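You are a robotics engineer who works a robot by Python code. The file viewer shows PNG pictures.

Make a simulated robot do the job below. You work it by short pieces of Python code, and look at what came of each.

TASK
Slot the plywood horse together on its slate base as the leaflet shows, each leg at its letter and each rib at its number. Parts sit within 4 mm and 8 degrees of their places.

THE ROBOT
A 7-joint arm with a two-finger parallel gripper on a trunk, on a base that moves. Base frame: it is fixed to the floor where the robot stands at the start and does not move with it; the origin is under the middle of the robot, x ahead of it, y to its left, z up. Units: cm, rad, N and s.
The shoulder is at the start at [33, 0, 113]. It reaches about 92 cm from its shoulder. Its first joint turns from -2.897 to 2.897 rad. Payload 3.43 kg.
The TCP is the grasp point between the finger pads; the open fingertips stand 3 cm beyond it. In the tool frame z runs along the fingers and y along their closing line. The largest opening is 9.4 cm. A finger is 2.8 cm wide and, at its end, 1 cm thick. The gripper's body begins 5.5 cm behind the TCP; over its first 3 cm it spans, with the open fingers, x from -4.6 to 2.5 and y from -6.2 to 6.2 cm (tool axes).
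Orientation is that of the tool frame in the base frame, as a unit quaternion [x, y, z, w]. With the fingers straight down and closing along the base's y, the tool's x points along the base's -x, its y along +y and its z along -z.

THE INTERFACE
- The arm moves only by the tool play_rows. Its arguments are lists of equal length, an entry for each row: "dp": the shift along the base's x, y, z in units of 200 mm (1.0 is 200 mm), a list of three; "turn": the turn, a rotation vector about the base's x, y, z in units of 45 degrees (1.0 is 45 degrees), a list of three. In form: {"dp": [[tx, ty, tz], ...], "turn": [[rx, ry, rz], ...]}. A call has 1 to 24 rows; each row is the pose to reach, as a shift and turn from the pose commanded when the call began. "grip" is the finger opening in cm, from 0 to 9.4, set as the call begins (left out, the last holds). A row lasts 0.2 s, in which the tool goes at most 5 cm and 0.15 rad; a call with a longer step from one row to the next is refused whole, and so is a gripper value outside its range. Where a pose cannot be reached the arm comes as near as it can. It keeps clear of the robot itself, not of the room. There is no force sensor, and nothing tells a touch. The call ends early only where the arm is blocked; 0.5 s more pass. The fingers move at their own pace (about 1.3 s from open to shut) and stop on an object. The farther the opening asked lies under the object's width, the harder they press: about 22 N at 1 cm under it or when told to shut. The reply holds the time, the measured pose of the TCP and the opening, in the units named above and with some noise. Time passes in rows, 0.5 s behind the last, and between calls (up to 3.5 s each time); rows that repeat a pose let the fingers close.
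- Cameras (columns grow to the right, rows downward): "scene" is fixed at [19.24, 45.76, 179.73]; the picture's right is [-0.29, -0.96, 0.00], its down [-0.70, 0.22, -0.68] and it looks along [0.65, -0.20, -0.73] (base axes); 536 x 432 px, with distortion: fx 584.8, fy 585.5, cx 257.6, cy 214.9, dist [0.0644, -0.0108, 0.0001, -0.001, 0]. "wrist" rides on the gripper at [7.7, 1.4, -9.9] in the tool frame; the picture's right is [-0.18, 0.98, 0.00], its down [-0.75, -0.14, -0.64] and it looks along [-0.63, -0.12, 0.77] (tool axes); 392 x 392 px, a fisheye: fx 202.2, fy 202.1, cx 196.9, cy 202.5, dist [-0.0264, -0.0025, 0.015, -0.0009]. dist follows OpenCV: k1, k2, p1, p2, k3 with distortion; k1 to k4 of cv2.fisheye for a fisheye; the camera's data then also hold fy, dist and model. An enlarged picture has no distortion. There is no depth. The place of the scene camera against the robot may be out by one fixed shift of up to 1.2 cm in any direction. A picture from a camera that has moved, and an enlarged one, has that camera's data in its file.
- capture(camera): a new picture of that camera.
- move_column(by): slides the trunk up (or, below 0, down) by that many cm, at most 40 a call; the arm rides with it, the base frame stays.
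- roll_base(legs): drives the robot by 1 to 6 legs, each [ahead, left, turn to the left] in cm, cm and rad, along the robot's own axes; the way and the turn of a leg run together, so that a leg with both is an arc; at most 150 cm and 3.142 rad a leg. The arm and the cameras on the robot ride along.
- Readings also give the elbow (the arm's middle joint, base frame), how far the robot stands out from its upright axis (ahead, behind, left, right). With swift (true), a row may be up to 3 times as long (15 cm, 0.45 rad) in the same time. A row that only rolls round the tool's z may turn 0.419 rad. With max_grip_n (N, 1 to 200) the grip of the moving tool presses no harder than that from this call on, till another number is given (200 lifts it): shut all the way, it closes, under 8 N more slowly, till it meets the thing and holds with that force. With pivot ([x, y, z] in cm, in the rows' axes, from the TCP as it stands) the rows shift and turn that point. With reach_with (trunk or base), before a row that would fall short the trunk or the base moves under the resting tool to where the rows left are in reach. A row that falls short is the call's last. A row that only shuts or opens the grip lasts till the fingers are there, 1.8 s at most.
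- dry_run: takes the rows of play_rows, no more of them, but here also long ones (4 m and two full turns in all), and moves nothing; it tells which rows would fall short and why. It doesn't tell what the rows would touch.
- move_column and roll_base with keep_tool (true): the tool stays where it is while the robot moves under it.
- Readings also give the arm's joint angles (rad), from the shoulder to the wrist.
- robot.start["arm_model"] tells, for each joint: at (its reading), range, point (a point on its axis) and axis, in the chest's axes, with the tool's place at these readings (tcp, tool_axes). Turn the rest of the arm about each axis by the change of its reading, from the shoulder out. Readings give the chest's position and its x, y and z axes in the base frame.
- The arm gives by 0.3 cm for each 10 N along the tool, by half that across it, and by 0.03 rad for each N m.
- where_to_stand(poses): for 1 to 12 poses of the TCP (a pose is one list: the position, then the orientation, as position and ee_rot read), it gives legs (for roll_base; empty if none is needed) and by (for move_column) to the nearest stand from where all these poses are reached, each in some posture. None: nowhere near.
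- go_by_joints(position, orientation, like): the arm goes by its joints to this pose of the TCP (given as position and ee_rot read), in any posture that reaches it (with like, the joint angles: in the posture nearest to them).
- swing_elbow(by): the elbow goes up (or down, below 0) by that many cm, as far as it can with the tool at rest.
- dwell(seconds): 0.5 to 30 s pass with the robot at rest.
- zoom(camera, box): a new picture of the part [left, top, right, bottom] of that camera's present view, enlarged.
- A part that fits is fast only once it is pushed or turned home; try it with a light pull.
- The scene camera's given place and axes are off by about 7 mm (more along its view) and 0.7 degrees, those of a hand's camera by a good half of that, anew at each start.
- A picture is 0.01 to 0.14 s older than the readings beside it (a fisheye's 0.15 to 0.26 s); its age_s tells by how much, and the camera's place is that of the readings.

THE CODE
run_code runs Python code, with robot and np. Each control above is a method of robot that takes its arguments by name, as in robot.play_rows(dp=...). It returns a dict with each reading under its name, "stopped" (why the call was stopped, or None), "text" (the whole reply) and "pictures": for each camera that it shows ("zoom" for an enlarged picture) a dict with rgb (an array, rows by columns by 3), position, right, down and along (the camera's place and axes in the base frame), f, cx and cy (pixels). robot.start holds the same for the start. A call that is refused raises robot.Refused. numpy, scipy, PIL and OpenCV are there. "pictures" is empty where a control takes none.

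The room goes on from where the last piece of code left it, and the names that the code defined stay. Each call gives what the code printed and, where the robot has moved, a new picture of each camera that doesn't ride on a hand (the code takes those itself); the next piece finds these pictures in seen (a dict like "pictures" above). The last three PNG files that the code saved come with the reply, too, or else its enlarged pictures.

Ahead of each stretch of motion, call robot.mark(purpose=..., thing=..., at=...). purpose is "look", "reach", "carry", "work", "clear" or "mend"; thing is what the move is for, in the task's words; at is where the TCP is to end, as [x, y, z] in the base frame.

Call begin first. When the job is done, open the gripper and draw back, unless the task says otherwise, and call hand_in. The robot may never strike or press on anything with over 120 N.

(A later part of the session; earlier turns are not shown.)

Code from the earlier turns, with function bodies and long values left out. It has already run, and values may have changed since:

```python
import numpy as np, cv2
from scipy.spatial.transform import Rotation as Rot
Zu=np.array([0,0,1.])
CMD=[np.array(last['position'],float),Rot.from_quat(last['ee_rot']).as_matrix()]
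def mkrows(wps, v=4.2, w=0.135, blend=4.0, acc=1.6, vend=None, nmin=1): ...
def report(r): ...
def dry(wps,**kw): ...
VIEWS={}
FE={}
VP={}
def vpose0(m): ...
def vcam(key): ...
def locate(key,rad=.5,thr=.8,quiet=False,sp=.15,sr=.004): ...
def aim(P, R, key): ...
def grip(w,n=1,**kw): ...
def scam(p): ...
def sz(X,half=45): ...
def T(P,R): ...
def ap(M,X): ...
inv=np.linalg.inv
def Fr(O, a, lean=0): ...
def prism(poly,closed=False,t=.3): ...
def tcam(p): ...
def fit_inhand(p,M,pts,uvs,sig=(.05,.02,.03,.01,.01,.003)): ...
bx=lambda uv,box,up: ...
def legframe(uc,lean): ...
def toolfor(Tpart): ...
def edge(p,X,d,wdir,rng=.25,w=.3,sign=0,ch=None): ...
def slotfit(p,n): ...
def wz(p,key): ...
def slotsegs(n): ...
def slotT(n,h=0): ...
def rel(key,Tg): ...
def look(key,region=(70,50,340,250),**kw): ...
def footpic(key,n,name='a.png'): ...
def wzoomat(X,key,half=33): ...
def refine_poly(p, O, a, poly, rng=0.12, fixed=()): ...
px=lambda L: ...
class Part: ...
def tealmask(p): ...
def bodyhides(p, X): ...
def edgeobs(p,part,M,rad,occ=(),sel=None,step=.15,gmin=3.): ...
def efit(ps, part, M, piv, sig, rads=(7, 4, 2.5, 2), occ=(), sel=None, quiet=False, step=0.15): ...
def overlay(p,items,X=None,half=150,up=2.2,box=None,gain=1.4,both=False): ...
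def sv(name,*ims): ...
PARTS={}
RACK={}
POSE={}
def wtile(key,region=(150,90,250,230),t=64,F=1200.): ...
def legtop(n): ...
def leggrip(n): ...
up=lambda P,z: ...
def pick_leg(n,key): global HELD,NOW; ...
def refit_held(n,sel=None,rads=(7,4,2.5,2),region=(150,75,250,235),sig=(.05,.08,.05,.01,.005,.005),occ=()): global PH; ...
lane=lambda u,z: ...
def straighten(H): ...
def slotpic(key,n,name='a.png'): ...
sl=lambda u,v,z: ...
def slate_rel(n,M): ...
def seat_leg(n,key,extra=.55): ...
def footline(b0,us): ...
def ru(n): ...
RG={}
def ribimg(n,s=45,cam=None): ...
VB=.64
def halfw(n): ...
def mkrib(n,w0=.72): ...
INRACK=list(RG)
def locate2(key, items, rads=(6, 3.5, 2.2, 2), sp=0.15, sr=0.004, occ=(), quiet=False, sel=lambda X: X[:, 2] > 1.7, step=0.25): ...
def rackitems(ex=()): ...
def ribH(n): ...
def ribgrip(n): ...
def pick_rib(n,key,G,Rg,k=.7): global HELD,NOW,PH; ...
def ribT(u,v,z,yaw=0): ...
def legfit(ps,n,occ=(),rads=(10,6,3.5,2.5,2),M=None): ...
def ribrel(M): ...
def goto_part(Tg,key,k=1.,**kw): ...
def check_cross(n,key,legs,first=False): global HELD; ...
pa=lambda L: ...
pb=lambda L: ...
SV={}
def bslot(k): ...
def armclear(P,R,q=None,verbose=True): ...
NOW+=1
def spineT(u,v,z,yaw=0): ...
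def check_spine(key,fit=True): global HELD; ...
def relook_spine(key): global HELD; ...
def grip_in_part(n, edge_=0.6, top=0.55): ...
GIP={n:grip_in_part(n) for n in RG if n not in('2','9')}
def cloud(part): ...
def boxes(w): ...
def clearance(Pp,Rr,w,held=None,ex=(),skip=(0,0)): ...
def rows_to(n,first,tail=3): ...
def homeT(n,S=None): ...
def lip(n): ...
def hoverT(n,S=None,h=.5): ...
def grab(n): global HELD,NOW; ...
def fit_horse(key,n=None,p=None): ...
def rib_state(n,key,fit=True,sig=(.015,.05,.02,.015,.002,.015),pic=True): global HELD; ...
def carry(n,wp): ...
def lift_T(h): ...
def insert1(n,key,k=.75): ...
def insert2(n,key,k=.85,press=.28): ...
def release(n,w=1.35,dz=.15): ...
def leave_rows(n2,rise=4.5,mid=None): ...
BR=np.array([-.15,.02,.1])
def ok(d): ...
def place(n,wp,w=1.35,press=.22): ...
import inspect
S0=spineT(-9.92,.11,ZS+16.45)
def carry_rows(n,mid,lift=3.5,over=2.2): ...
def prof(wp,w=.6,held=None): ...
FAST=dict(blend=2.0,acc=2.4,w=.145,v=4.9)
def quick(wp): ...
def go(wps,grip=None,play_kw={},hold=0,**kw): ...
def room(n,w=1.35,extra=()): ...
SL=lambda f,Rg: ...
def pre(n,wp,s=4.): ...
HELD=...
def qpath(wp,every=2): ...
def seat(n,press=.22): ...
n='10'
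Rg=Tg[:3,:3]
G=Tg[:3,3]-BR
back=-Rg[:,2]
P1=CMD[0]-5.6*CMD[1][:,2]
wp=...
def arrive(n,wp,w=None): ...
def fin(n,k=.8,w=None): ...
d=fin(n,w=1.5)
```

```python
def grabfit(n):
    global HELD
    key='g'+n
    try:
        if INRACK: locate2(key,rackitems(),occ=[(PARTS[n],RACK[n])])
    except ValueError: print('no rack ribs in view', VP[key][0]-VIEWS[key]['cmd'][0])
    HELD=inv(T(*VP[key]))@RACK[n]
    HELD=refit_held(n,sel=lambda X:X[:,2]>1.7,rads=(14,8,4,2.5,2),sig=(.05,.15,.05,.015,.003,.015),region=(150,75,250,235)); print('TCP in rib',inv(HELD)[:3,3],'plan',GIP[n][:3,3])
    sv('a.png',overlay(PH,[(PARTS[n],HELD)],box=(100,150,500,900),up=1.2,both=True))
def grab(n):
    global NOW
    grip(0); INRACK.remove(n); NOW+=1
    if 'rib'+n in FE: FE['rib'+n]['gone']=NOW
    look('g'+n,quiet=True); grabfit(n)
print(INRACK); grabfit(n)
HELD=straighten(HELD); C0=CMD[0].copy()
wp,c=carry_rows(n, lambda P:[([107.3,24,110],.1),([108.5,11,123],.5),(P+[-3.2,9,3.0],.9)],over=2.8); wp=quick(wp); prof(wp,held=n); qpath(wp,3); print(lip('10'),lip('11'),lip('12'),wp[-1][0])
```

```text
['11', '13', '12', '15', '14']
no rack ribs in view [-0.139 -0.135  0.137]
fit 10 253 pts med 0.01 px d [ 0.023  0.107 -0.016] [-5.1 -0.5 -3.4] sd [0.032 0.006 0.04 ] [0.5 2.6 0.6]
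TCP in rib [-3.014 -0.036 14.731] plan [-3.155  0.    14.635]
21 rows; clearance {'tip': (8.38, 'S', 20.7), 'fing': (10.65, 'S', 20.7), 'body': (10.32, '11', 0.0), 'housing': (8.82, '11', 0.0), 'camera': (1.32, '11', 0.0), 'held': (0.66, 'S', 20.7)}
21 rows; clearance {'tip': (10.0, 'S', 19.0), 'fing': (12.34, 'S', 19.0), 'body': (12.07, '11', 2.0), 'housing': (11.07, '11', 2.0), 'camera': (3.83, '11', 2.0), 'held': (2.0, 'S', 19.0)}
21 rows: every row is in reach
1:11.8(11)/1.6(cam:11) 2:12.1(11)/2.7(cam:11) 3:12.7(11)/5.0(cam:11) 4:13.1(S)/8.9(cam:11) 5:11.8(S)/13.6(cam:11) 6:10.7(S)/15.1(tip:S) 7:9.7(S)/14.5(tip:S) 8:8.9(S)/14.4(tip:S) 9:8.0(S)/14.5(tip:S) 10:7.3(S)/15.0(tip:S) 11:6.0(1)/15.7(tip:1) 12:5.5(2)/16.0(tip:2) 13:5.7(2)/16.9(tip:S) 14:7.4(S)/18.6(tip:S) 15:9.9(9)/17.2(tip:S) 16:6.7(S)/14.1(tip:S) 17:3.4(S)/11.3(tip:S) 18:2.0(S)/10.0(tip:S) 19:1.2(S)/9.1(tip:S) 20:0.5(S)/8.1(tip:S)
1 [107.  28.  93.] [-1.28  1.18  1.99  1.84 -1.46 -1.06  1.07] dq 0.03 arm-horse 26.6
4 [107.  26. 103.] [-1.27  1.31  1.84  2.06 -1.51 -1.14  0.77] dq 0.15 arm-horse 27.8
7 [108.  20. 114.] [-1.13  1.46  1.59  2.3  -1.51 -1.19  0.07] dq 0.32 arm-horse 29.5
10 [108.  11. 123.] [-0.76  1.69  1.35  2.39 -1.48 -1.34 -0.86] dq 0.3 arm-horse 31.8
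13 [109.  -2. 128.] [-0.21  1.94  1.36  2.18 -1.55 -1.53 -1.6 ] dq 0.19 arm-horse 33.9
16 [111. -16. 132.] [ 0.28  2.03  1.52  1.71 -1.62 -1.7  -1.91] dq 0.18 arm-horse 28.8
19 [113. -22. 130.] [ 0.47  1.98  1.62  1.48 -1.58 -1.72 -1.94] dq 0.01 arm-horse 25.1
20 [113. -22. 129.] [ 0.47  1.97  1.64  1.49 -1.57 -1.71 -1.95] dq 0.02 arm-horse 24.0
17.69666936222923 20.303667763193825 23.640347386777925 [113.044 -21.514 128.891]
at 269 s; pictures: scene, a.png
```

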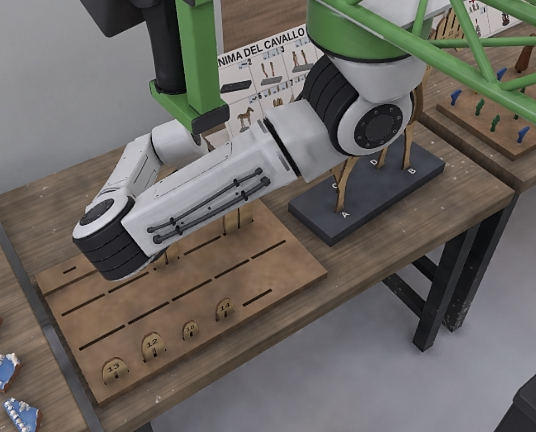

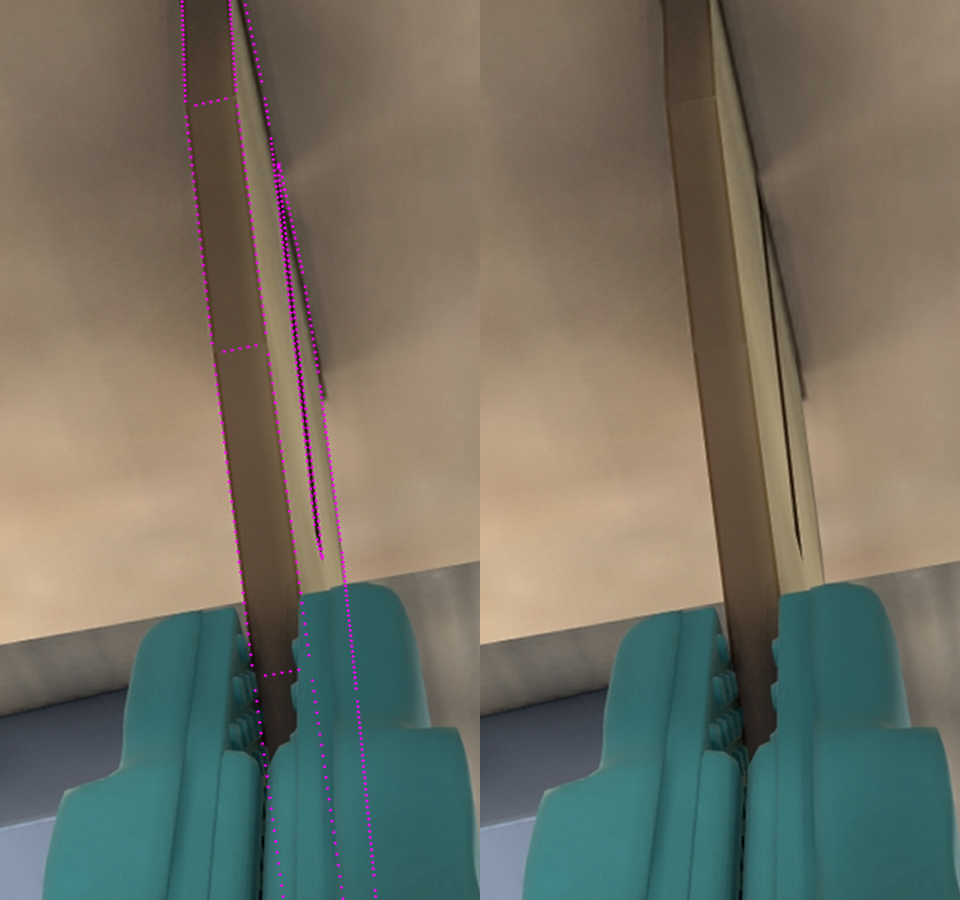

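```python
E=carry(n,wp)
```

```text
t 273.1 pos [113.06 -21.8  128.84] err [ 0.016 -0.286 -0.051] rot err [ 2. -1.  3.] w 0.49 q [ 0.48  1.85  1.5   1.48 -1.44 -1.85 -1.94] elb [109.   8. 146.] chest 135.29 
spine at [[-9.912, 0.098, 21.428], [8.288, 0.074, 21.446]] [ 2.7 -1.  -1.3]
fit 10 330 pts med 0.25 px d [ 0.004  0.014 -0.003] [-1.7 -0.4 -0.5] sd [0.013 0.003 0.018] [0.3 1.2 0.5]
rib 10 vs home: foot (b,-a,up) [ 0.169 -0.217 18.117] middle [ 0.169 -0.248 18.117] rot [ 3.7 -0.1  4.2] | seen-cmd [ 0.207 -0.065  0.188]
at 273 s; pictures: scene, a.png
```

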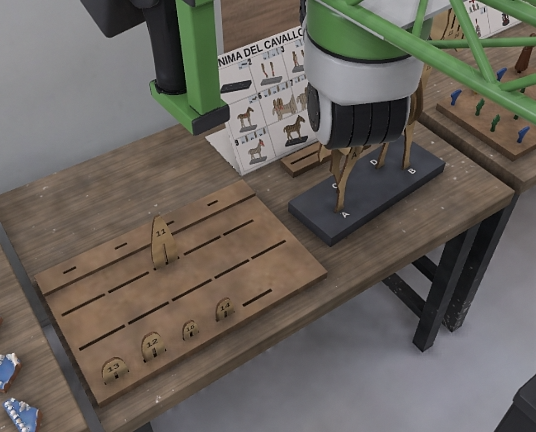

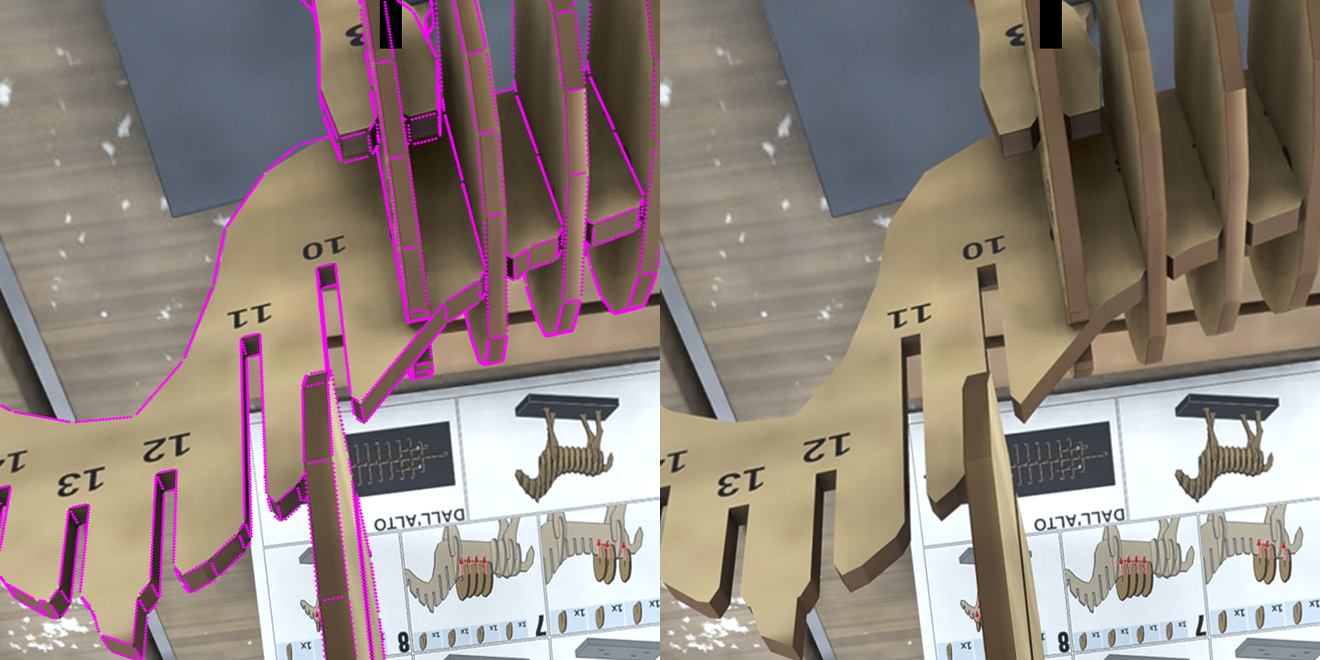

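```python
Sx=PARTS['S']; print([a for a in dir(Sx) if not a.startswith('_')])
cl=cloud(Sx)
for k in ['8','10','11','12','13','14','15']:
    u=2.6*(int(k)-2); o=[]
    for du in (-.7,-.5,-.34,.34,.5,.7):
        m=np.abs(cl[:,0]-(u+du))<.06; o.append(round(float(cl[m,2].max()+VB-SV[int(k)]),2) if m.any() else None)
    print(k,'lip-SV',round(lip(k)-SV[int(k)],2),'H/2',round(ribH(k)/2,2),'vs',round(RG[k]['vs']-VB,2),'edge heights over floor',o)
sv('a.png',seen['scene']['rgb'][:50,:50])
```

```text
['E', 'blocks', 'cl', 'lo', 'mask', 'name', 'poly', 'samples', 't']
8 lip-SV 5.22 H/2 5.49 vs 5.5 edge heights over floor [5.0, 5.05, 4.73, 5.53, 5.7, 5.96]
10 lip-SV 8.51 H/2 8.3 vs 8.31 edge heights over floor [7.3, 7.34, 7.21, 8.83, 9.0, 9.33]
11 lip-SV 8.2 H/2 8.46 vs 8.48 edge heights over floor [7.88, 7.88, 7.62, 8.59, 8.84, 8.64]
12 lip-SV 5.86 H/2 4.54 vs 4.55 edge heights over floor [4.29, 4.24, 4.09, 4.36, 4.68, 6.5]
13 lip-SV 3.57 H/2 3.84 vs 3.85 edge heights over floor [4.39, 3.86, 3.63, 3.33, 3.49, 3.59]
14 lip-SV 3.51 H/2 3.6 vs 3.61 edge heights over floor [3.87, 3.99, 3.62, 2.68, 2.85, 2.89]
15 lip-SV 3.36 H/2 3.11 vs 3.11 edge heights over floor [4.16, 3.81, 3.39, 2.05, 2.21, 2.18]
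at 273 s; pictures: a.png
```

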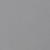

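```python
ZH={'10':9.5,'11':9.3,'12':5.2,'13':4.4,'14':4.5,'15':4.3}; ZL={'10':6.4,'11':6.8,'12':3.2,'13':2.5,'14':1.9,'15':1.3}
def insert1(n,key,k=.75):
    P,R=goto_part(homeT(n)@lift_T(ZL[n]),key,k=k); Ph,_=toolfor(homeT(n))
    robot.mark(purpose='work',thing='rib '+n,at=Ph.round(1).tolist())
    go([(up(P,CMD[0][2]-.6),R,.4),(up(P,P[2]+ZH[n]-ZL[n]),R,1.1),(P,R,.55)],blend=0,hold=2,acc=.8); return rib_state(n,'i'+n)
def isin(n,E):
    Pv=VP['i'+n][0]; Pc=VIEWS['i'+n]['cmd'][0]
    return not(abs(E[2,3]-ZL[n])>.35 or (Pv-Pc)[2]>.45 or np.abs(E[:2,3]).max()>.12 or Rot.from_matrix(E[:3,:3]).magnitude()>.025)
E=insert1(n,'h'+n); print(isin(n,E))
```

```text
t 276.6 pos [112.74 -21.37 117.08] err [-0.128 -0.042 -0.141] rot err [-3.  1. -2.] w 0.49 q [ 0.47  1.7   1.63  1.57 -1.31 -1.71 -2.05] elb [111.   8. 140.] chest 135.24 
spine at [[-10.072, 0.179, 21.428], [8.128, 0.052, 21.458]] [-0.8 -1.6 -7. ]
fit 10 206 pts med 0.24 px d [ 0.002 -0.001 -0.002] [-0.5 -0.5 -1.4] sd [0.014 0.004 0.019] [0.4 1.3 0.8]
rib 10 vs home: foot (b,-a,up) [ 0.033 -0.029  6.351] middle [ 0.015 -0.     6.351] rot [-3.5 -2.2  1.5] | seen-cmd [0.096 0.15  0.112]
True
at 277 s; pictures: scene, a.png
```

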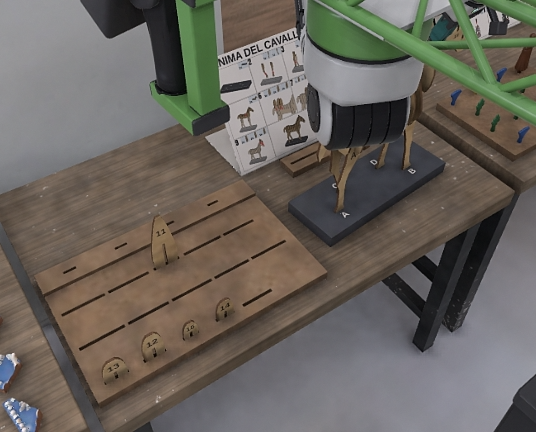

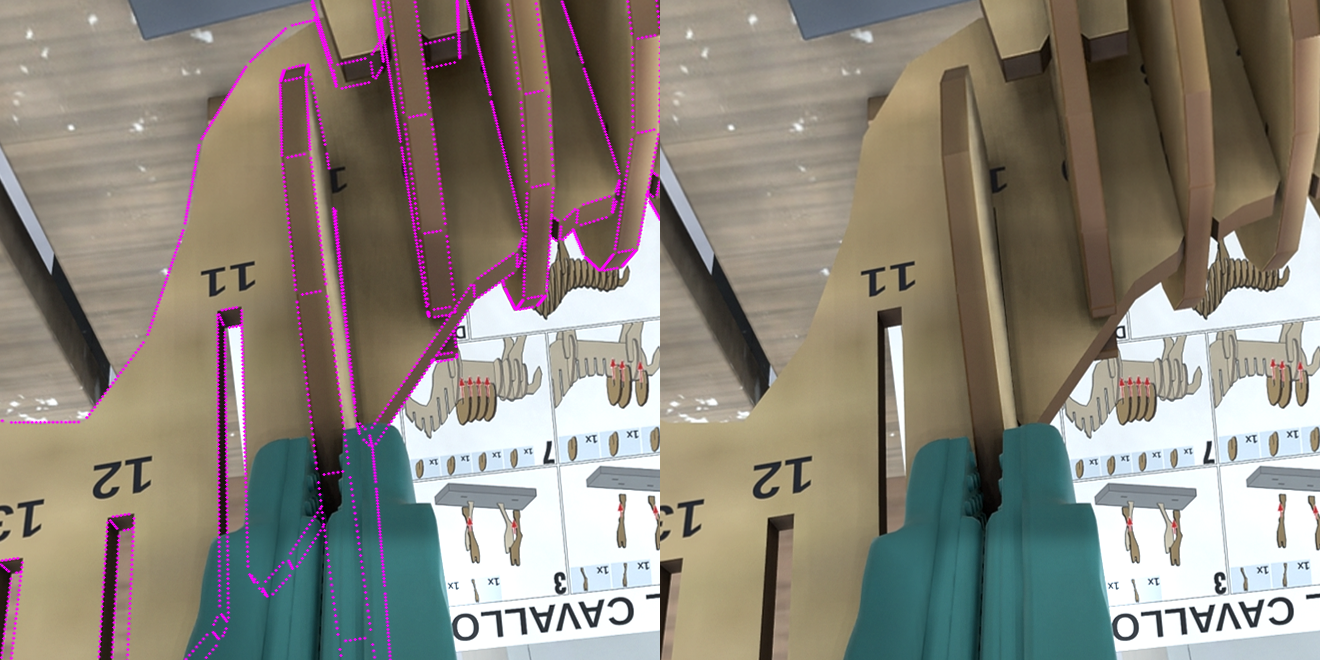

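```python
E=insert2(n,'i'+n,press=.18)
```

```text
t 279.0 pos [112.72 -21.41 110.94] err [-0.167 -0.077  0.227] rot err [ 0. -7. -1.] w 0.49 q [ 0.48  1.62  1.71  1.56 -1.23 -1.65 -2.08] elb [111.   7. 136.] chest 134.95 
spine at [[-10.108, 0.183, 21.452], [8.091, 0.042, 21.446]] [ 3.8  0.3 -7.8]
fit 10 190 pts med 0.27 px d [-0.002 -0.01  -0.007] [ 2.6 -1.4  2.6] sd [0.028 0.005 0.037] [0.4 2.4 1.4]
rib 10 vs home: foot (b,-a,up) [ 0.033 -0.002  0.036] middle [ 0.005 -0.003  0.036] rot [ 0.  -3.3  4.7] | seen-cmd [0.009 0.109 0.276]
at 279 s; pictures: scene, a.png
```

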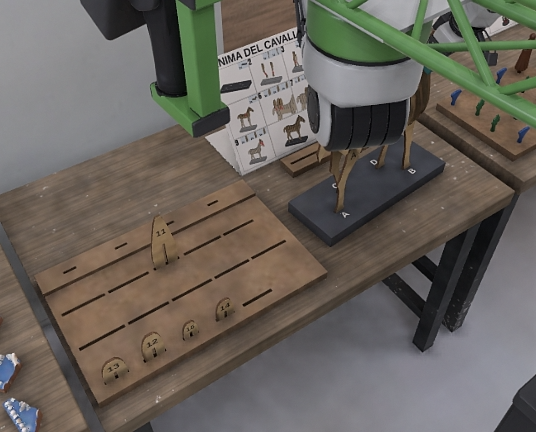

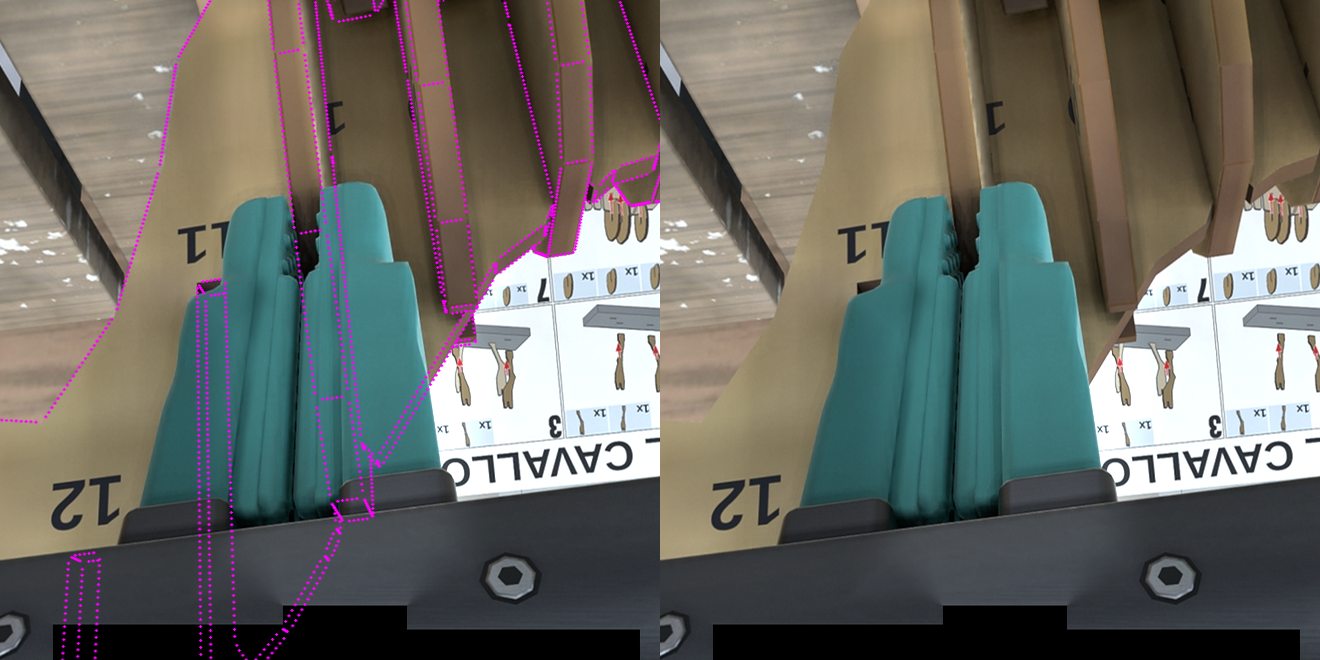

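```python
release('10',w=1.35)
n='11'
Tg=RACK[n]@GIP[n]; Rg=Tg[:3,:3]; G=Tg[:3,3]-BR; back=-Rg[:,2]; P1=CMD[0]-5.2*CMD[1][:,2]
wp=[(P1,None,2.2),(P1+[-2,7,1.0],SL(.06,Rg),4.9),(np.array([108,10,115.]),SL(.5,Rg),4.9),(np.array([104.5,30,108.]),SL(.85,Rg),4.6),(G+7*back+1.5*Zu+[0,-1.5,0],Rg,4.9),(G+4.2*back,Rg,2.6)]
for w in wp: print(np.round(w[0],1))
prof(wp,1.4); dry(wp,**FAST); qpath(wp,3)
wp2=wp[:-1]+[(G+3*back,Rg,2.6),(G,Rg,1.6)]; prof(wp2,1.4)
sv('a.png',seen['scene']['rgb'][:50,:50])
```

```text
t 280.0 pos [112.89 -21.34 110.71] err [ 0.003 -0.007 -0.153] rot err [ 0.  3. -1.] w 1.41 q [ 0.48  1.61  1.71  1.56 -1.24 -1.65 -2.08] elb [111.   8. 136.] chest 134.93 
[110.9 -22.1 115.6]
[108.9 -15.1 116.6]
[108.  10. 115.]
[104.5  30.  108. ]
[101.1  47.   97.7]
[101.4  47.4  93.7]
1:0.3(tip:10) 2:0.3(tip:10) 3:1.4(tip:10) 4:2.1(tip:10) 5:4.8(tip:10) 6:6.8(tip:3) 7:5.8(tip:S) 8:5.6(tip:S) 9:6.0(tip:S) 10:7.3(tip:1) 11:8.6(tip:S) 12:10.6(tip:S) 13:12.8(tip:S) 14:15.8(tip:S) 15:14.4(tip:11) 16:10.0(tip:11) 17:5.8(tip:11) 18:2.9(tip:11) 19:2.2(tip:11) 20:1.5(tip:11) 21:1.1(tip:11)
21 rows: every row is in reach
1 [112. -22. 113.] [ 0.49  1.64  1.68  1.57 -1.26 -1.67 -2.08] dq 0.03 arm-horse 12.2
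4 [109. -17. 116.] [ 0.37  1.7   1.63  1.8  -1.32 -1.71 -2.11] dq 0.16 arm-horse 17.8
7 [108.  -3. 116.] [-0.1   1.74  1.6   2.26 -1.25 -1.52 -1.76] dq 0.18 arm-horse 22.0
10 [108.  11. 115.] [-0.73  1.75  1.65  2.43 -1.27 -1.12 -0.98] dq 0.31 arm-horse 24.2
13 [106.  23. 110.] [-1.22  1.69  1.85  2.31 -1.53 -0.85  0.13] dq 0.41 arm-horse 29.2
16 [103.  35. 105.] [-1.46  1.54  1.95  2.   -1.77 -0.99  1.05] dq 0.23 arm-horse 37.1
19 [101.  46.  98.] [-1.51  1.41  2.    1.62 -1.85 -1.14  1.63] dq 0.15 arm-horse 45.0
21 [101.  47.  94.] [-1.48  1.35  2.03  1.51 -1.83 -1.12  1.71] dq 0.04 arm-horse 45.0
1:0.3(tip:10) 2:0.3(tip:10) 3:1.4(tip:10) 4:2.1(tip:10) 5:5.0(tip:10) 6:6.7(tip:3) 7:5.8(tip:S) 8:5.7(tip:S) 9:6.1(tip:S) 10:7.4(tip:S) 11:8.9(tip:S) 12:10.9(tip:S) 13:13.2(tip:S) 14:16.4(tip:S) 15:13.6(tip:11) 16:9.1(tip:11) 17:5.0(tip:11) 18:2.7(tip:11) 19:1.9(tip:11) 20:1.1(tip:11) 21:0.3(tip:11) 22:0.3(tip:11) 23:0.2(fin:11)
at 280 s; pictures: scene, a.png
```

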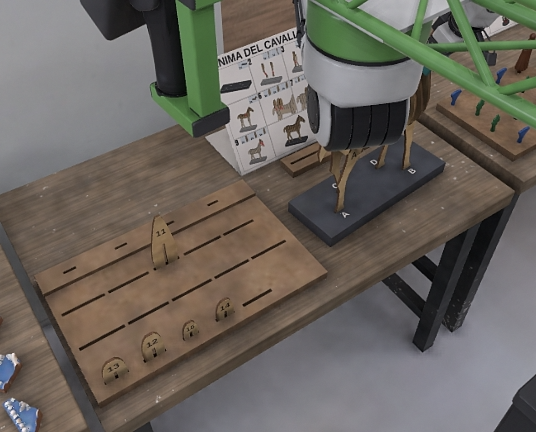

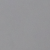

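```python
G=Tg[:3,3]-np.array([-.2,.02,.1])
wp=[(P1,None,2.3),(P1+[-2,7,1.0],SL(.06,Rg),4.9),(np.array([108,10,115.]),SL(.5,Rg),4.9),(np.array([104.5,30,108.5]),SL(.85,Rg),4.8),(G+7.5*back+2*Zu+[0,-1.,0],Rg,4.9),(G+3.2*back,Rg,2.6),(G,Rg,1.6)]
prof(wp,1.4); dry(wp,**FAST)
assert len(mkrows(wp,**FAST)[0])<=24
d=arrive(n,wp)
if ok(d):
    grab(n); HELD=straighten(HELD); C0=CMD[0].copy()
    wp,c=carry_rows(n, lambda P:[([103.5,35,107],.1),([108.5,11,123.5],.5),(P+[-3.4,9,3.0],.9)],over=2.8); wp=quick(wp); prof(wp,held=n); qpath(wp,3); print(wp[-1][0])
```

```text
1:0.3(tip:10) 2:0.4(tip:10) 3:1.5(tip:10) 4:2.3(tip:10) 5:5.6(tip:S) 6:6.5(tip:3) 7:5.8(tip:S) 8:5.7(tip:S) 9:6.2(tip:S) 10:7.6(tip:S) 11:9.5(tip:S) 12:11.7(tip:S) 13:14.4(tip:S) 14:16.3(tip:11) 15:11.9(tip:11) 16:7.7(tip:11) 17:4.6(tip:11) 18:3.6(tip:11) 19:2.6(tip:11) 20:1.3(tip:11) 21:0.3(tip:11) 22:0.2(tip:11) 23:0.2(fin:11)
23 rows: every row is in reach
t 285.5 pos [101.57  45.55  89.71] err [-0.4   -0.142 -0.153] rot err [-0. -1.  2.] w 1.41 q [-1.52  1.15  1.94  1.47 -1.63 -1.21  1.69] elb [ 68.  49. 119.] chest 135.21 
few marks []
p11 185 edge pts med 0.26 0 marks; pos [101.63   45.855  89.81 ] vs reading [-0.027  0.254  0.118] [ 2.2 -5.3 -1.4] vs cmd [-0.34   0.162 -0.053] [ 1.6 -5.5  1.4] sd [0.012 0.051 0.134]
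fit 11 235 pts med 0.25 px d [-0.005 -0.005 -0.012] [-0.3  0.3 -1.4] sd [0.039 0.005 0.03 ] [0.5 2.  1.1]
fingers vs plan (along, across, up) [-0.175 -0.097 -0.142] [ 6.  -0.3  2.9]
at 286 s; pictures: scene, 2248_zoom.png, 2249_zoom.png, 2250_zoom.png
```

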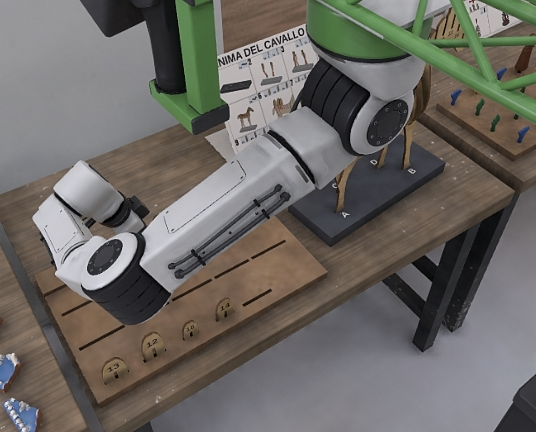

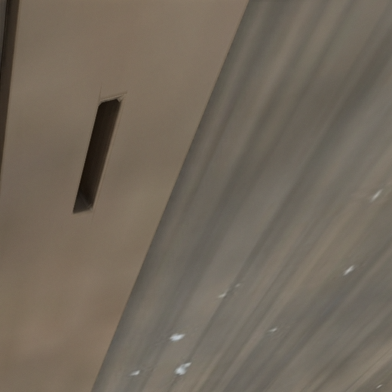

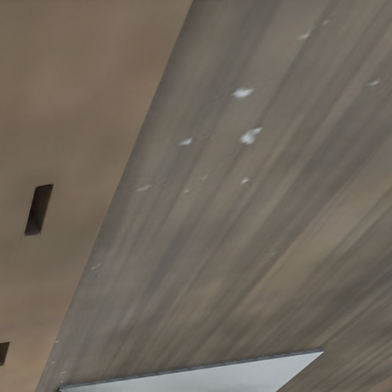

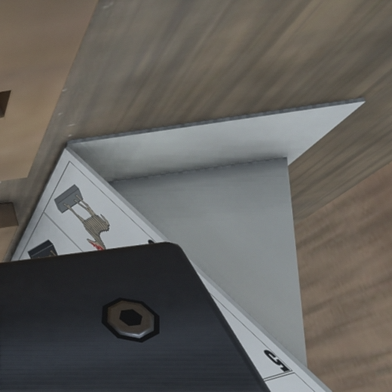

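```python
grab(n); HELD=straighten(HELD); C0=CMD[0].copy()
wp,c=carry_rows(n, lambda P:[([103.5,35,107],.1),([108.5,11,123.5],.5),(P+[-3.4,9,3.0],.9)],over=2.8); wp=quick(wp); prof(wp,held=n); qpath(wp,3); print(wp[-1][0])
```

```text
t 286.5 pos [101.68  45.57  89.73] err [-0.29  -0.122 -0.133] rot err [ 1. -1.  5.] w 0.49 q [-1.52  1.15  1.94  1.47 -1.63 -1.21  1.69] elb [ 68.  49. 119.] chest 135.21 
g11 73 edge pts med 0.25 8 marks; pos [101.59   45.673  89.946] vs reading [-0.096 -0.011  0.174] [ 2.2 -1.4  0.2] vs cmd [-0.38  -0.019  0.083] [ 3.4 -3.1  5.7] sd [0.039 0.025 0.015]
fit 11 202 pts med 0.24 px d [ 0.003 -0.183  0.018] [ 6.6 -0.   8. ] sd [0.032 0.006 0.036] [0.6 2.7 0.8]
TCP in rib [-3.169 -0.013 13.172] plan [-3.155  0.    13.196]
24 rows; clearance {'tip': (8.0, 'S', 23.8), 'fing': (10.69, 'S', 23.8), 'body': (16.32, 'S', 23.8), 'housing': (16.8, '12', 0.0), 'camera': (18.42, 'S', 23.8), 'held': (0.54, 'S', 23.8)}
24 rows; clearance {'tip': (10.06, 'S', 21.7), 'fing': (12.71, 'S', 21.7), 'body': (18.22, 'S', 21.7), 'housing': (19.14, '12', 2.0), 'camera': (20.01, '12', 2.0), 'held': (2.46, 'S', 21.7)}
24 rows: every row is in reach
1:18.6(14)/16.8(bod:12) 2:18.6(14)/17.8(bod:12) 3:18.4(14)/19.2(bod:12) 4:18.1(14)/20.1(tip:14) 5:18.2(14)/21.6(tip:14) 6:19.3(14)/23.9(tip:14) 7:18.4(S)/22.1(tip:S) 8:15.4(S)/19.3(tip:S) 9:12.9(S)/17.4(tip:S) 10:10.8(S)/16.3(tip:S) 11:9.5(S)/15.8(tip:S) 12:8.5(S)/15.7(tip:S) 13:7.6(1)/16.1(tip:1) 14:7.2(2)/16.3(tip:2) 15:7.4(2)/17.0(tip:S) 16:8.8(S)/18.5(tip:S) 17:11.1(10)/17.4(tip:S) 18:8.9(10)/15.5(tip:S) 19:5.8(S)/12.6(tip:S) 20:3.3(S)/10.7(tip:S) 21:2.1(S)/9.8(tip:S) 22:1.3(S)/8.9(tip:S) 23:0.4(S)/7.8(tip:S)
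1 [102.  46.  92.] [-1.51  1.18  1.92  1.5  -1.64 -1.23  1.66] dq 0.03 arm-horse 44.2
4 [103.  41. 100.] [-1.54  1.28  1.86  1.79 -1.65 -1.24  1.33] dq 0.17 arm-horse 40.7
7 [104.  31. 110.] [-1.45  1.39  1.71  2.14 -1.62 -1.2   0.7 ] dq 0.27 arm-horse 35.3
10 [107.  20. 118.] [-1.12  1.53  1.5   2.38 -1.5  -1.22 -0.23] dq 0.32 arm-horse 31.4
13 [109.   8. 125.] [-0.62  1.79  1.33  2.35 -1.51 -1.37 -1.08] dq 0.27 arm-horse 32.3
16 [110.  -6. 130.] [-0.1   2.    1.4   2.08 -1.6  -1.53 -1.65] dq 0.17 arm-horse 32.9
19 [112. -19. 133.] [ 0.37  2.06  1.57  1.58 -1.64 -1.69 -1.86] dq 0.19 arm-horse 28.3
22 [114. -24. 131.] [ 0.54  2.    1.66  1.35 -1.6  -1.72 -1.88] dq 0.01 arm-horse 25.5
23 [114. -24. 130.] [ 0.54  1.99  1.67  1.37 -1.59 -1.7  -1.89] dq 0.02 arm-horse 24.3
[113.867 -23.985 129.939]
at 287 s; pictures: scene, a.png
```

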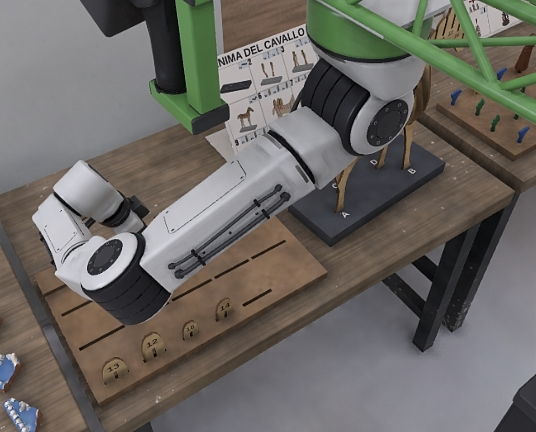

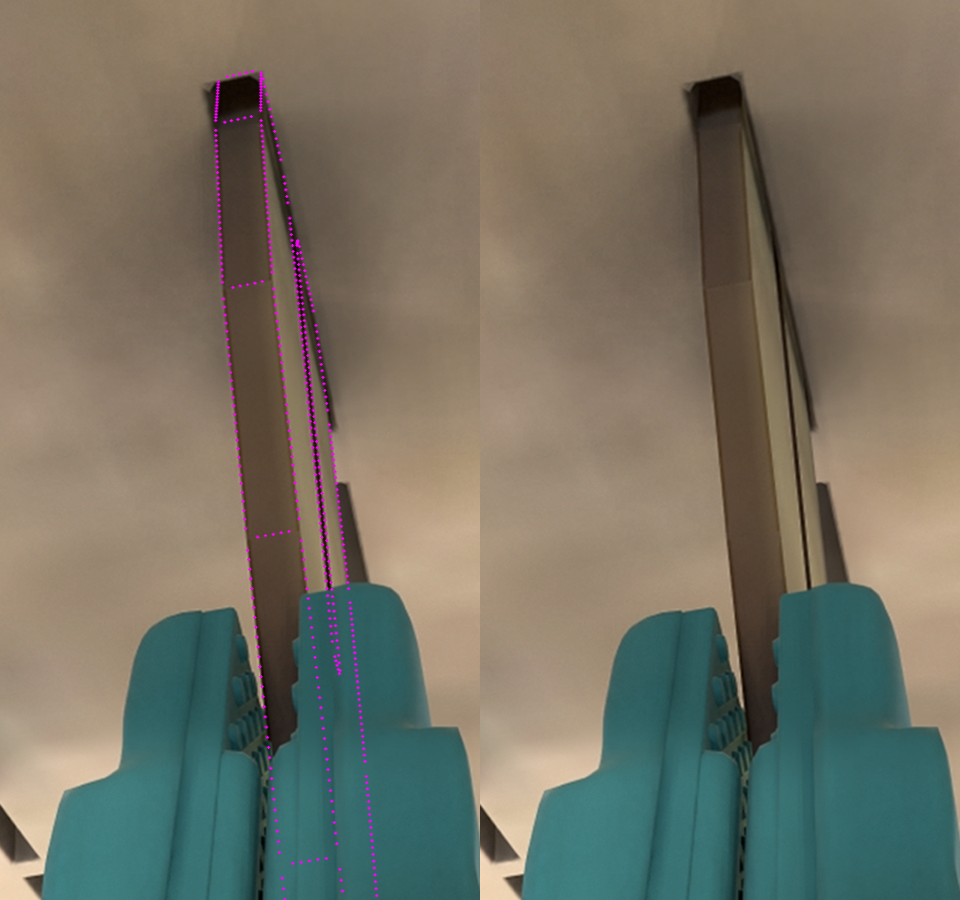

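```python
E=carry(n,wp)
```

```text
t 291.5 pos [113.78 -23.98 129.99] err [-0.087  0.005  0.051] rot err [-1. -3. -0.] w 0.49 q [ 0.54  1.89  1.54  1.37 -1.46 -1.82 -1.89] elb [108.   6. 147.] chest 135.33 
spine at [[-9.893, -0.04, 21.299], [8.307, -0.061, 21.298]] [ 7.5  0.  -1.2]
fit 11 286 pts med 0.24 px d [ 0.008  0.009 -0.003] [-0.6 -1.3 -0.9] sd [0.013 0.004 0.018] [0.4 1.1 0.6]
rib 11 vs home: foot (b,-a,up) [ 0.199 -0.031 18.794] middle [ 0.179 -0.055 18.793] rot [ 2.8 -2.4  3.3] | seen-cmd [-0.125 -0.025  0.832]
at 291 s; pictures: scene, a.png
```

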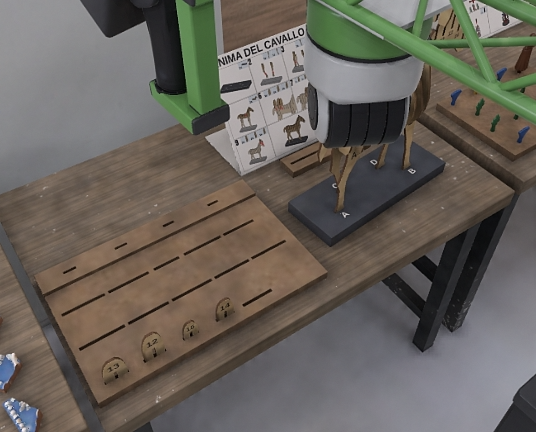

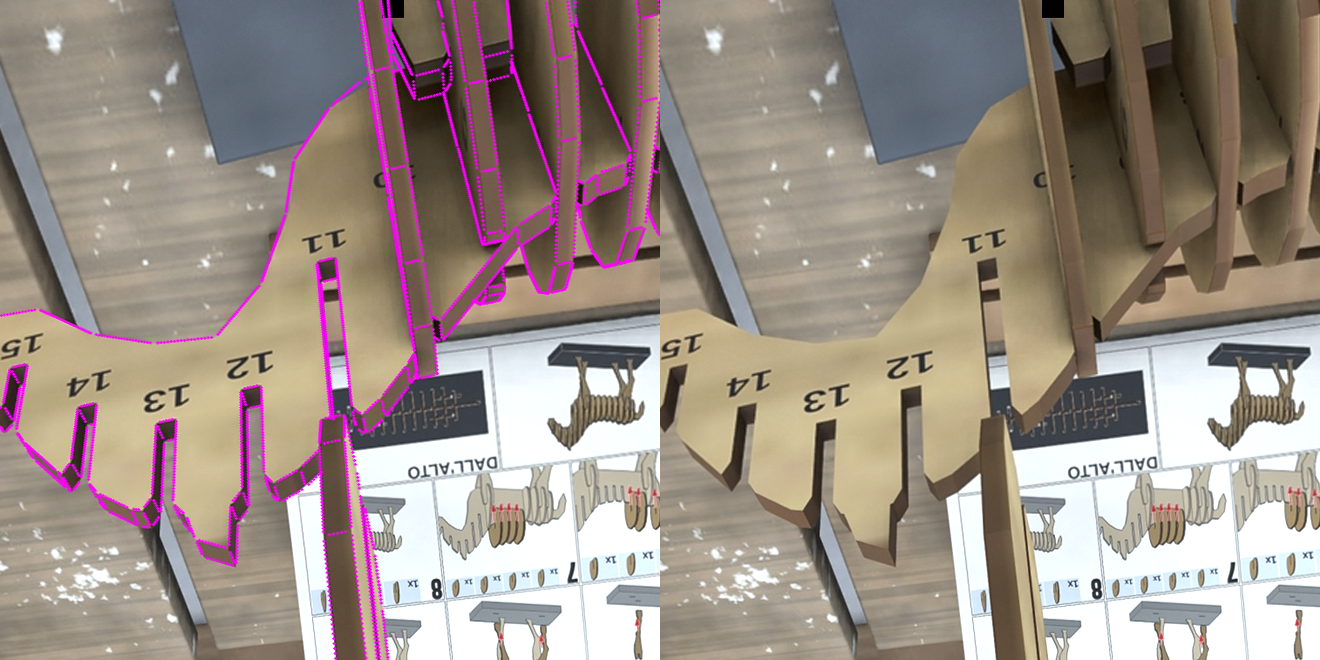

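```python
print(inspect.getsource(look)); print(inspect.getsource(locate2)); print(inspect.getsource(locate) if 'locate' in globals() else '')
sv('a.png',seen['scene']['rgb'][:50,:50])
```

```text
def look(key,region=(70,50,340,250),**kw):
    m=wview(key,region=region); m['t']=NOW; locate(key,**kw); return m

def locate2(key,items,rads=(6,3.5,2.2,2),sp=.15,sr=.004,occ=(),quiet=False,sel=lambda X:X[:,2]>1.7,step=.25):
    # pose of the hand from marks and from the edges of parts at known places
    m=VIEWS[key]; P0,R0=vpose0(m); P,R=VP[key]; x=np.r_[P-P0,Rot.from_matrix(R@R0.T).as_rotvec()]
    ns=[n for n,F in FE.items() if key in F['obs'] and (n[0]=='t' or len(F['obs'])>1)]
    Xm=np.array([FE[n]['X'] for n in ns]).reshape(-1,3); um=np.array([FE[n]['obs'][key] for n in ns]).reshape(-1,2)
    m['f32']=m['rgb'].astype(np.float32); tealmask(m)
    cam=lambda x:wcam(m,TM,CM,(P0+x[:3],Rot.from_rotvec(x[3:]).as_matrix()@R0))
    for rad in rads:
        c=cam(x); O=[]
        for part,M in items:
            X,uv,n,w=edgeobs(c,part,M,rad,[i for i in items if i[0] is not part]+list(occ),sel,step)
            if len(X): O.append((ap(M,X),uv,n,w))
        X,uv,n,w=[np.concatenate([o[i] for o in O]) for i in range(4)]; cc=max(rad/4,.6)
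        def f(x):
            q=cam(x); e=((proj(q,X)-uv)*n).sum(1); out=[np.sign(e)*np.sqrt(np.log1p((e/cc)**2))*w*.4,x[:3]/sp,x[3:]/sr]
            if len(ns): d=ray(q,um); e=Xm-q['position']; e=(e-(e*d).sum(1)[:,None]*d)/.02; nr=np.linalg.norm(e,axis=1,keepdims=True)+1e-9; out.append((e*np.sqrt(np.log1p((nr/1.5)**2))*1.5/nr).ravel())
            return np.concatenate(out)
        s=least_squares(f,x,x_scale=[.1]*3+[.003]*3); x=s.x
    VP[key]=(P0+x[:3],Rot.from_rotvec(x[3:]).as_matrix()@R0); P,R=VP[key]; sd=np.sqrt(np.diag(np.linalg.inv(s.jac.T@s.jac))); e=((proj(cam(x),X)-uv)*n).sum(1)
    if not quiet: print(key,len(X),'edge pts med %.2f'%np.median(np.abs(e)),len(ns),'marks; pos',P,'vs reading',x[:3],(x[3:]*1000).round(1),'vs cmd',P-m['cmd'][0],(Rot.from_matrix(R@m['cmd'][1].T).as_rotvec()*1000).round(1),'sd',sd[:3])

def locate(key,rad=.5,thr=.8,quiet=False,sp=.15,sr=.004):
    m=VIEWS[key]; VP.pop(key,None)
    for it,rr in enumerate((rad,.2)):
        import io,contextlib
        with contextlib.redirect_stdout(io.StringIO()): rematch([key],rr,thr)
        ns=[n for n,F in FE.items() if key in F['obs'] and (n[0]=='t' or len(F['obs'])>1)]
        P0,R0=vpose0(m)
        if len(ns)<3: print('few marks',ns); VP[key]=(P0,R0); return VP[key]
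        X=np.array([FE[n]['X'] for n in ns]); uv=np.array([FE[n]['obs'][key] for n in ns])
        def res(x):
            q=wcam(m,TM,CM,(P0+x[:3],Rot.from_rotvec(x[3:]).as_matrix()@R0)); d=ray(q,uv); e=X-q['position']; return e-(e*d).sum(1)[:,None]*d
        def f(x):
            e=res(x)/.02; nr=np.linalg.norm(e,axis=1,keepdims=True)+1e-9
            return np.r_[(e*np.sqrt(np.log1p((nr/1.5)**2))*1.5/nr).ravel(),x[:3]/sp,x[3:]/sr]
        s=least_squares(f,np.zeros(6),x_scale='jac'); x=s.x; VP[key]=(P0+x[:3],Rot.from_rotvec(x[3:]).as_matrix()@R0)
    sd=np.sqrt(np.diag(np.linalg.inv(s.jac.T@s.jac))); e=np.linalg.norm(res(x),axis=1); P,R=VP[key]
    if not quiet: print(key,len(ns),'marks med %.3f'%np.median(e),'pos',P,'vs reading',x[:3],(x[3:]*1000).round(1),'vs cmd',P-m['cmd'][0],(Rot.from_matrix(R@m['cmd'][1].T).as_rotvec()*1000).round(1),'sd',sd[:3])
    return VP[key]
at 291 s; pictures: a.png
```

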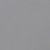

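```python
def setS(M):
    D=M@inv(POSE['S'])
    for k in POSE:
        if k not in 'ABCD': POSE[k]=D@POSE[k]
def rib_state2(n,key,sig=(.015,.05,.02,.015,.002,.015),pic=True,relook=True):
    global HELD
    if relook: look(key,region=(50,40,350,260))
    m=VIEWS[key]; setS(S0)
    for F in FE.values(): F['obs'].pop(key,None)
    P0,R0=vpose0(m); VP[key]=(P0+[.1,.15,.1],R0)
    occ=[(PARTS[k],POSE[k]) for k in POSE if k!='S']+([(PARTS[n],T(*VP[key])@HELD)] if n else [])
    locate2(key,[(PARTS['S'],POSE['S'])],rads=(14,9,5,3,2.2,2),sp=.3,sr=.008,occ=occ,sel=lambda X:X[:,2]>2,step=.2)
    Ti=inv(T(*VP[key])); HELD=refit_held(n,rads=(8,4,2.5,2),sig=sig,region=(150,85,250,235),occ=[(PARTS[k],Ti@POSE[k]) for k in POSE])
    Mh=T(*VP[key])@HELD; E=inv(homeT(n))@Mh; Pv,Rv=VP[key]; Pc,Rc=VIEWS[key]['cmd']
    print('rib',n,'vs home: foot (b,-a,up)',E[:3,3],'middle',ap(E,[0,0,ribH(n)/2])-[0,0,ribH(n)/2],'rot',(Rot.from_matrix(E[:3,:3]).as_rotvec()*1000).round(1),'| seen-cmd',Pv-Pc)
    if pic:
        its=[(PARTS[k],POSE[k]) for k in POSE]+[(PARTS[n],Mh)]; pv=vcam(key)
        sv('a.png',overlay(pv,its,X=ap(homeT(n),[-1,0,ribH(n)*.8]),half=330,up=1.0,both=True))
    return E
E=rib_state2(n,'h11')
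```

```text
h11 18 marks med 0.012 pos [113.75  -23.994 130.78 ] vs reading [0.008 0.057 0.755] [ 7.1 -3.8  2.7] vs cmd [-0.117 -0.009  0.841] [ 6.2 -6.6  2.9] sd [0.093 0.064 0.048]
h11 582 edge pts med 0.29 0 marks; pos [113.993 -23.82  130.119] vs reading [0.252 0.231 0.094] [ 2.1 -1.1  9.2] vs cmd [0.126 0.165 0.181] [ 1.2 -3.9  9.3] sd [0.046 0.017 0.021]
fit 11 284 pts med 0.24 px d [ 0.003 -0.001 -0.007] [ 0.1 -0.1  0. ] sd [0.013 0.004 0.018] [0.4 1.1 0.6]
rib 11 vs home: foot (b,-a,up) [ 0.142 -0.006 17.969] middle [ 0.096  0.001 17.969] rot [-0.9 -5.4  8.4] | seen-cmd [0.126 0.165 0.181]
at 291 s; pictures: a.png
```

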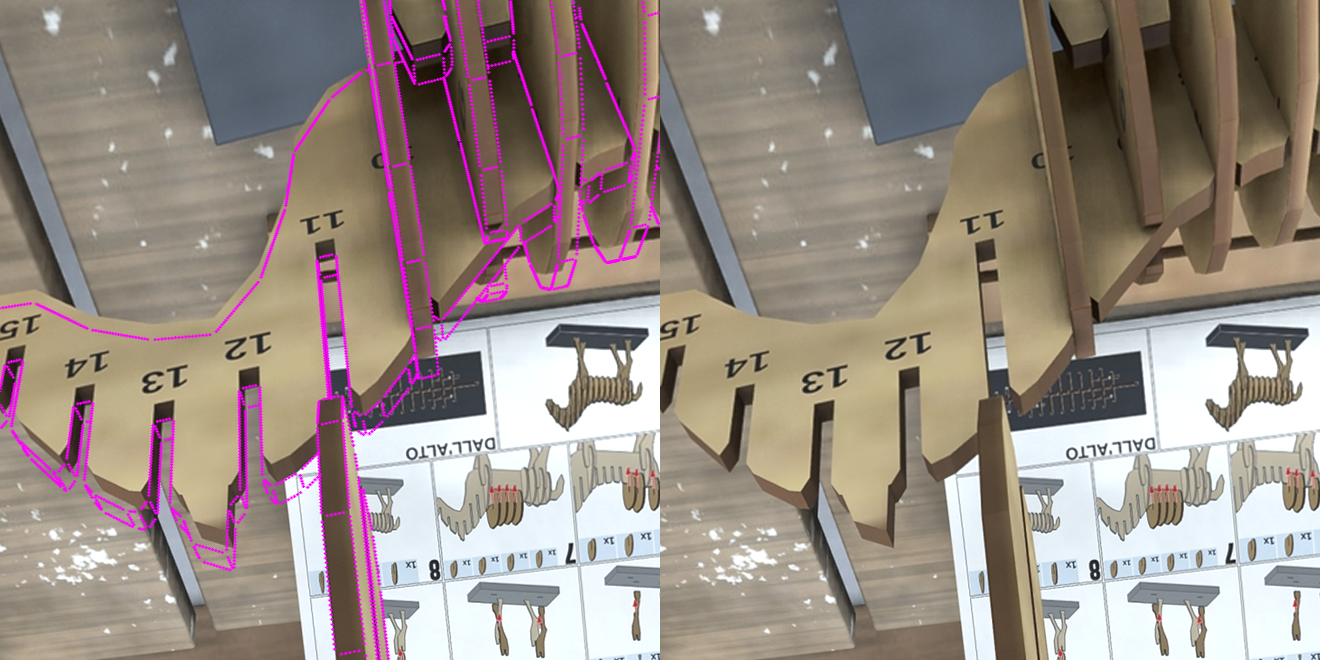

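```python
r=robot.dwell(seconds=0.5); last=r; report(r)
setS(S0); E=rib_state(n,'h11'); print(VP['h11'][0]-vpose0(VIEWS['h11'])[0])
```

```text
t 292.0 pos [113.77 -23.97 130.  ] err [-0.097  0.015  0.061] rot err [ 1. -3. -2.] w 0.49 q [ 0.54  1.89  1.54  1.37 -1.46 -1.82 -1.89] elb [108.   6. 147.] chest 135.33 
spine at [[-9.936, 0.116, 21.423], [8.264, 0.079, 21.435]] [ 1.  -0.6 -2.1]
fit 11 278 pts med 0.23 px d [ 0.004 -0.001 -0.005] [ 0.  -0.2  0.5] sd [0.013 0.004 0.018] [0.4 1.1 0.6]
rib 11 vs home: foot (b,-a,up) [ 0.146 -0.004 17.977] middle [ 0.122 -0.017 17.977] rot [ 1.5 -2.8  2.3] | seen-cmd [0.079 0.182 0.187]
[0.213 0.234 0.093]
at 292 s; pictures: scene, a.png
```

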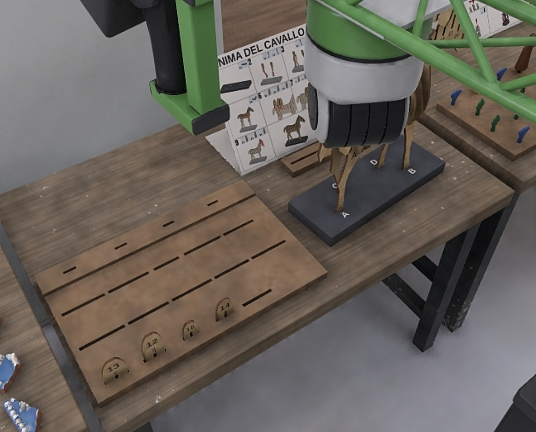

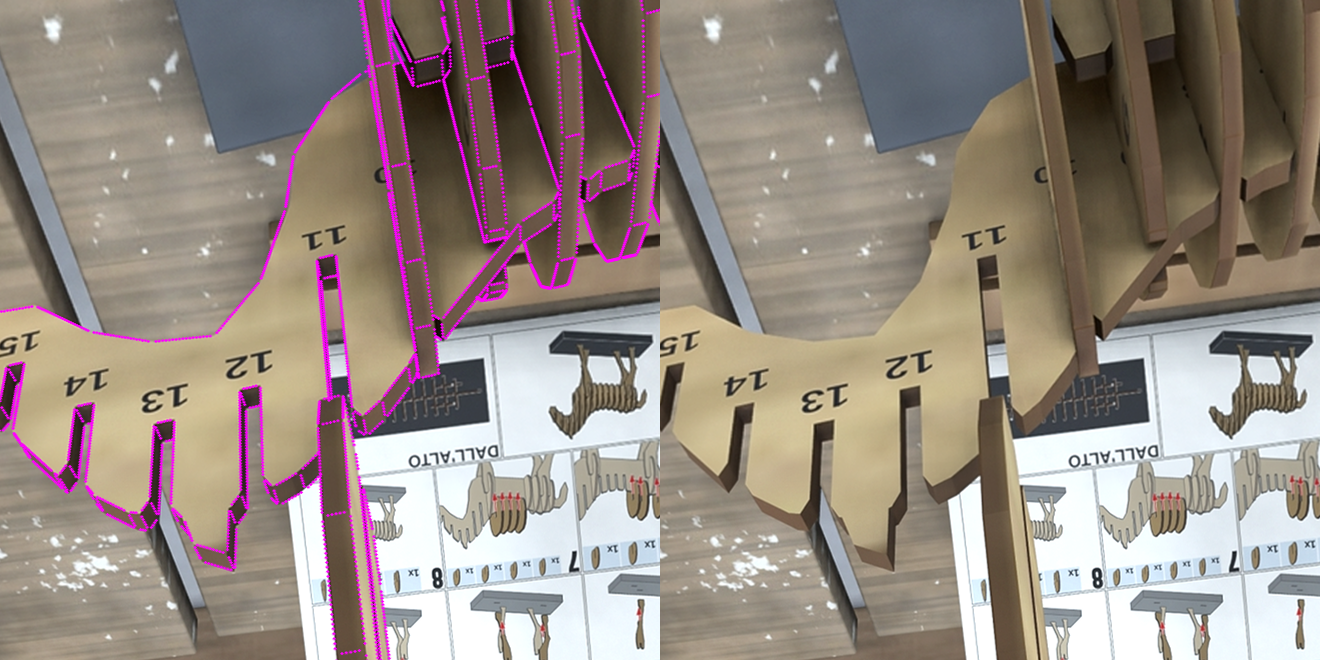

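```python
E=insert1(n,'h'+n); print(isin(n,E))
if isin(n,E): E=insert2(n,'i'+n,press=.16)
```

```text
t 295.6 pos [113.87 -24.   118.73] err [ 0.083 -0.047 -0.087] rot err [ 1. -3.  2.] w 0.49 q [ 0.54  1.75  1.66  1.45 -1.36 -1.69 -2.  ] elb [110.   5. 141.] chest 135.1 
spine at [[-9.951, 0.108, 21.436], [8.249, 0.132, 21.449]] [ 1.3 -0.7  1.3]
fit 11 180 pts med 0.23 px d [-0.001 -0.005 -0.003] [ 0.1 -0.1 -0.6] sd [0.013 0.004 0.018] [0.4 1.1 1.8]
rib 11 vs home: foot (b,-a,up) [0.065 0.011 6.662] middle [0.049 0.002 6.662] rot [ 1.1 -1.8 -2.8] | seen-cmd [0.152 0.19  0.013]
True
t 297.8 pos [113.79 -23.97 112.06] err [ 0.006 -0.024  0.057] rot err [ 6. -3. -0.] w 0.49 q [ 0.55  1.64  1.72  1.45 -1.26 -1.62 -2.04] elb [110.   5. 137.] chest 135.6 
spine at [[-9.979, 0.117, 21.418], [8.221, 0.126, 21.437]] [ 1.5 -1.   0.5]
fit 11 191 pts med 0.25 px d [-0.001  0.001  0.015] [1.2 3.8 0.2] sd [0.026 0.006 0.03 ] [0.5 2.  1.3]
rib 11 vs home: foot (b,-a,up) [0.017 0.034 0.006] middle [0.019 0.006 0.006] rot [ 3.3  0.3 -1.3] | seen-cmd [0.131 0.19  0.153]
at 298 s; pictures: scene, a.png
```

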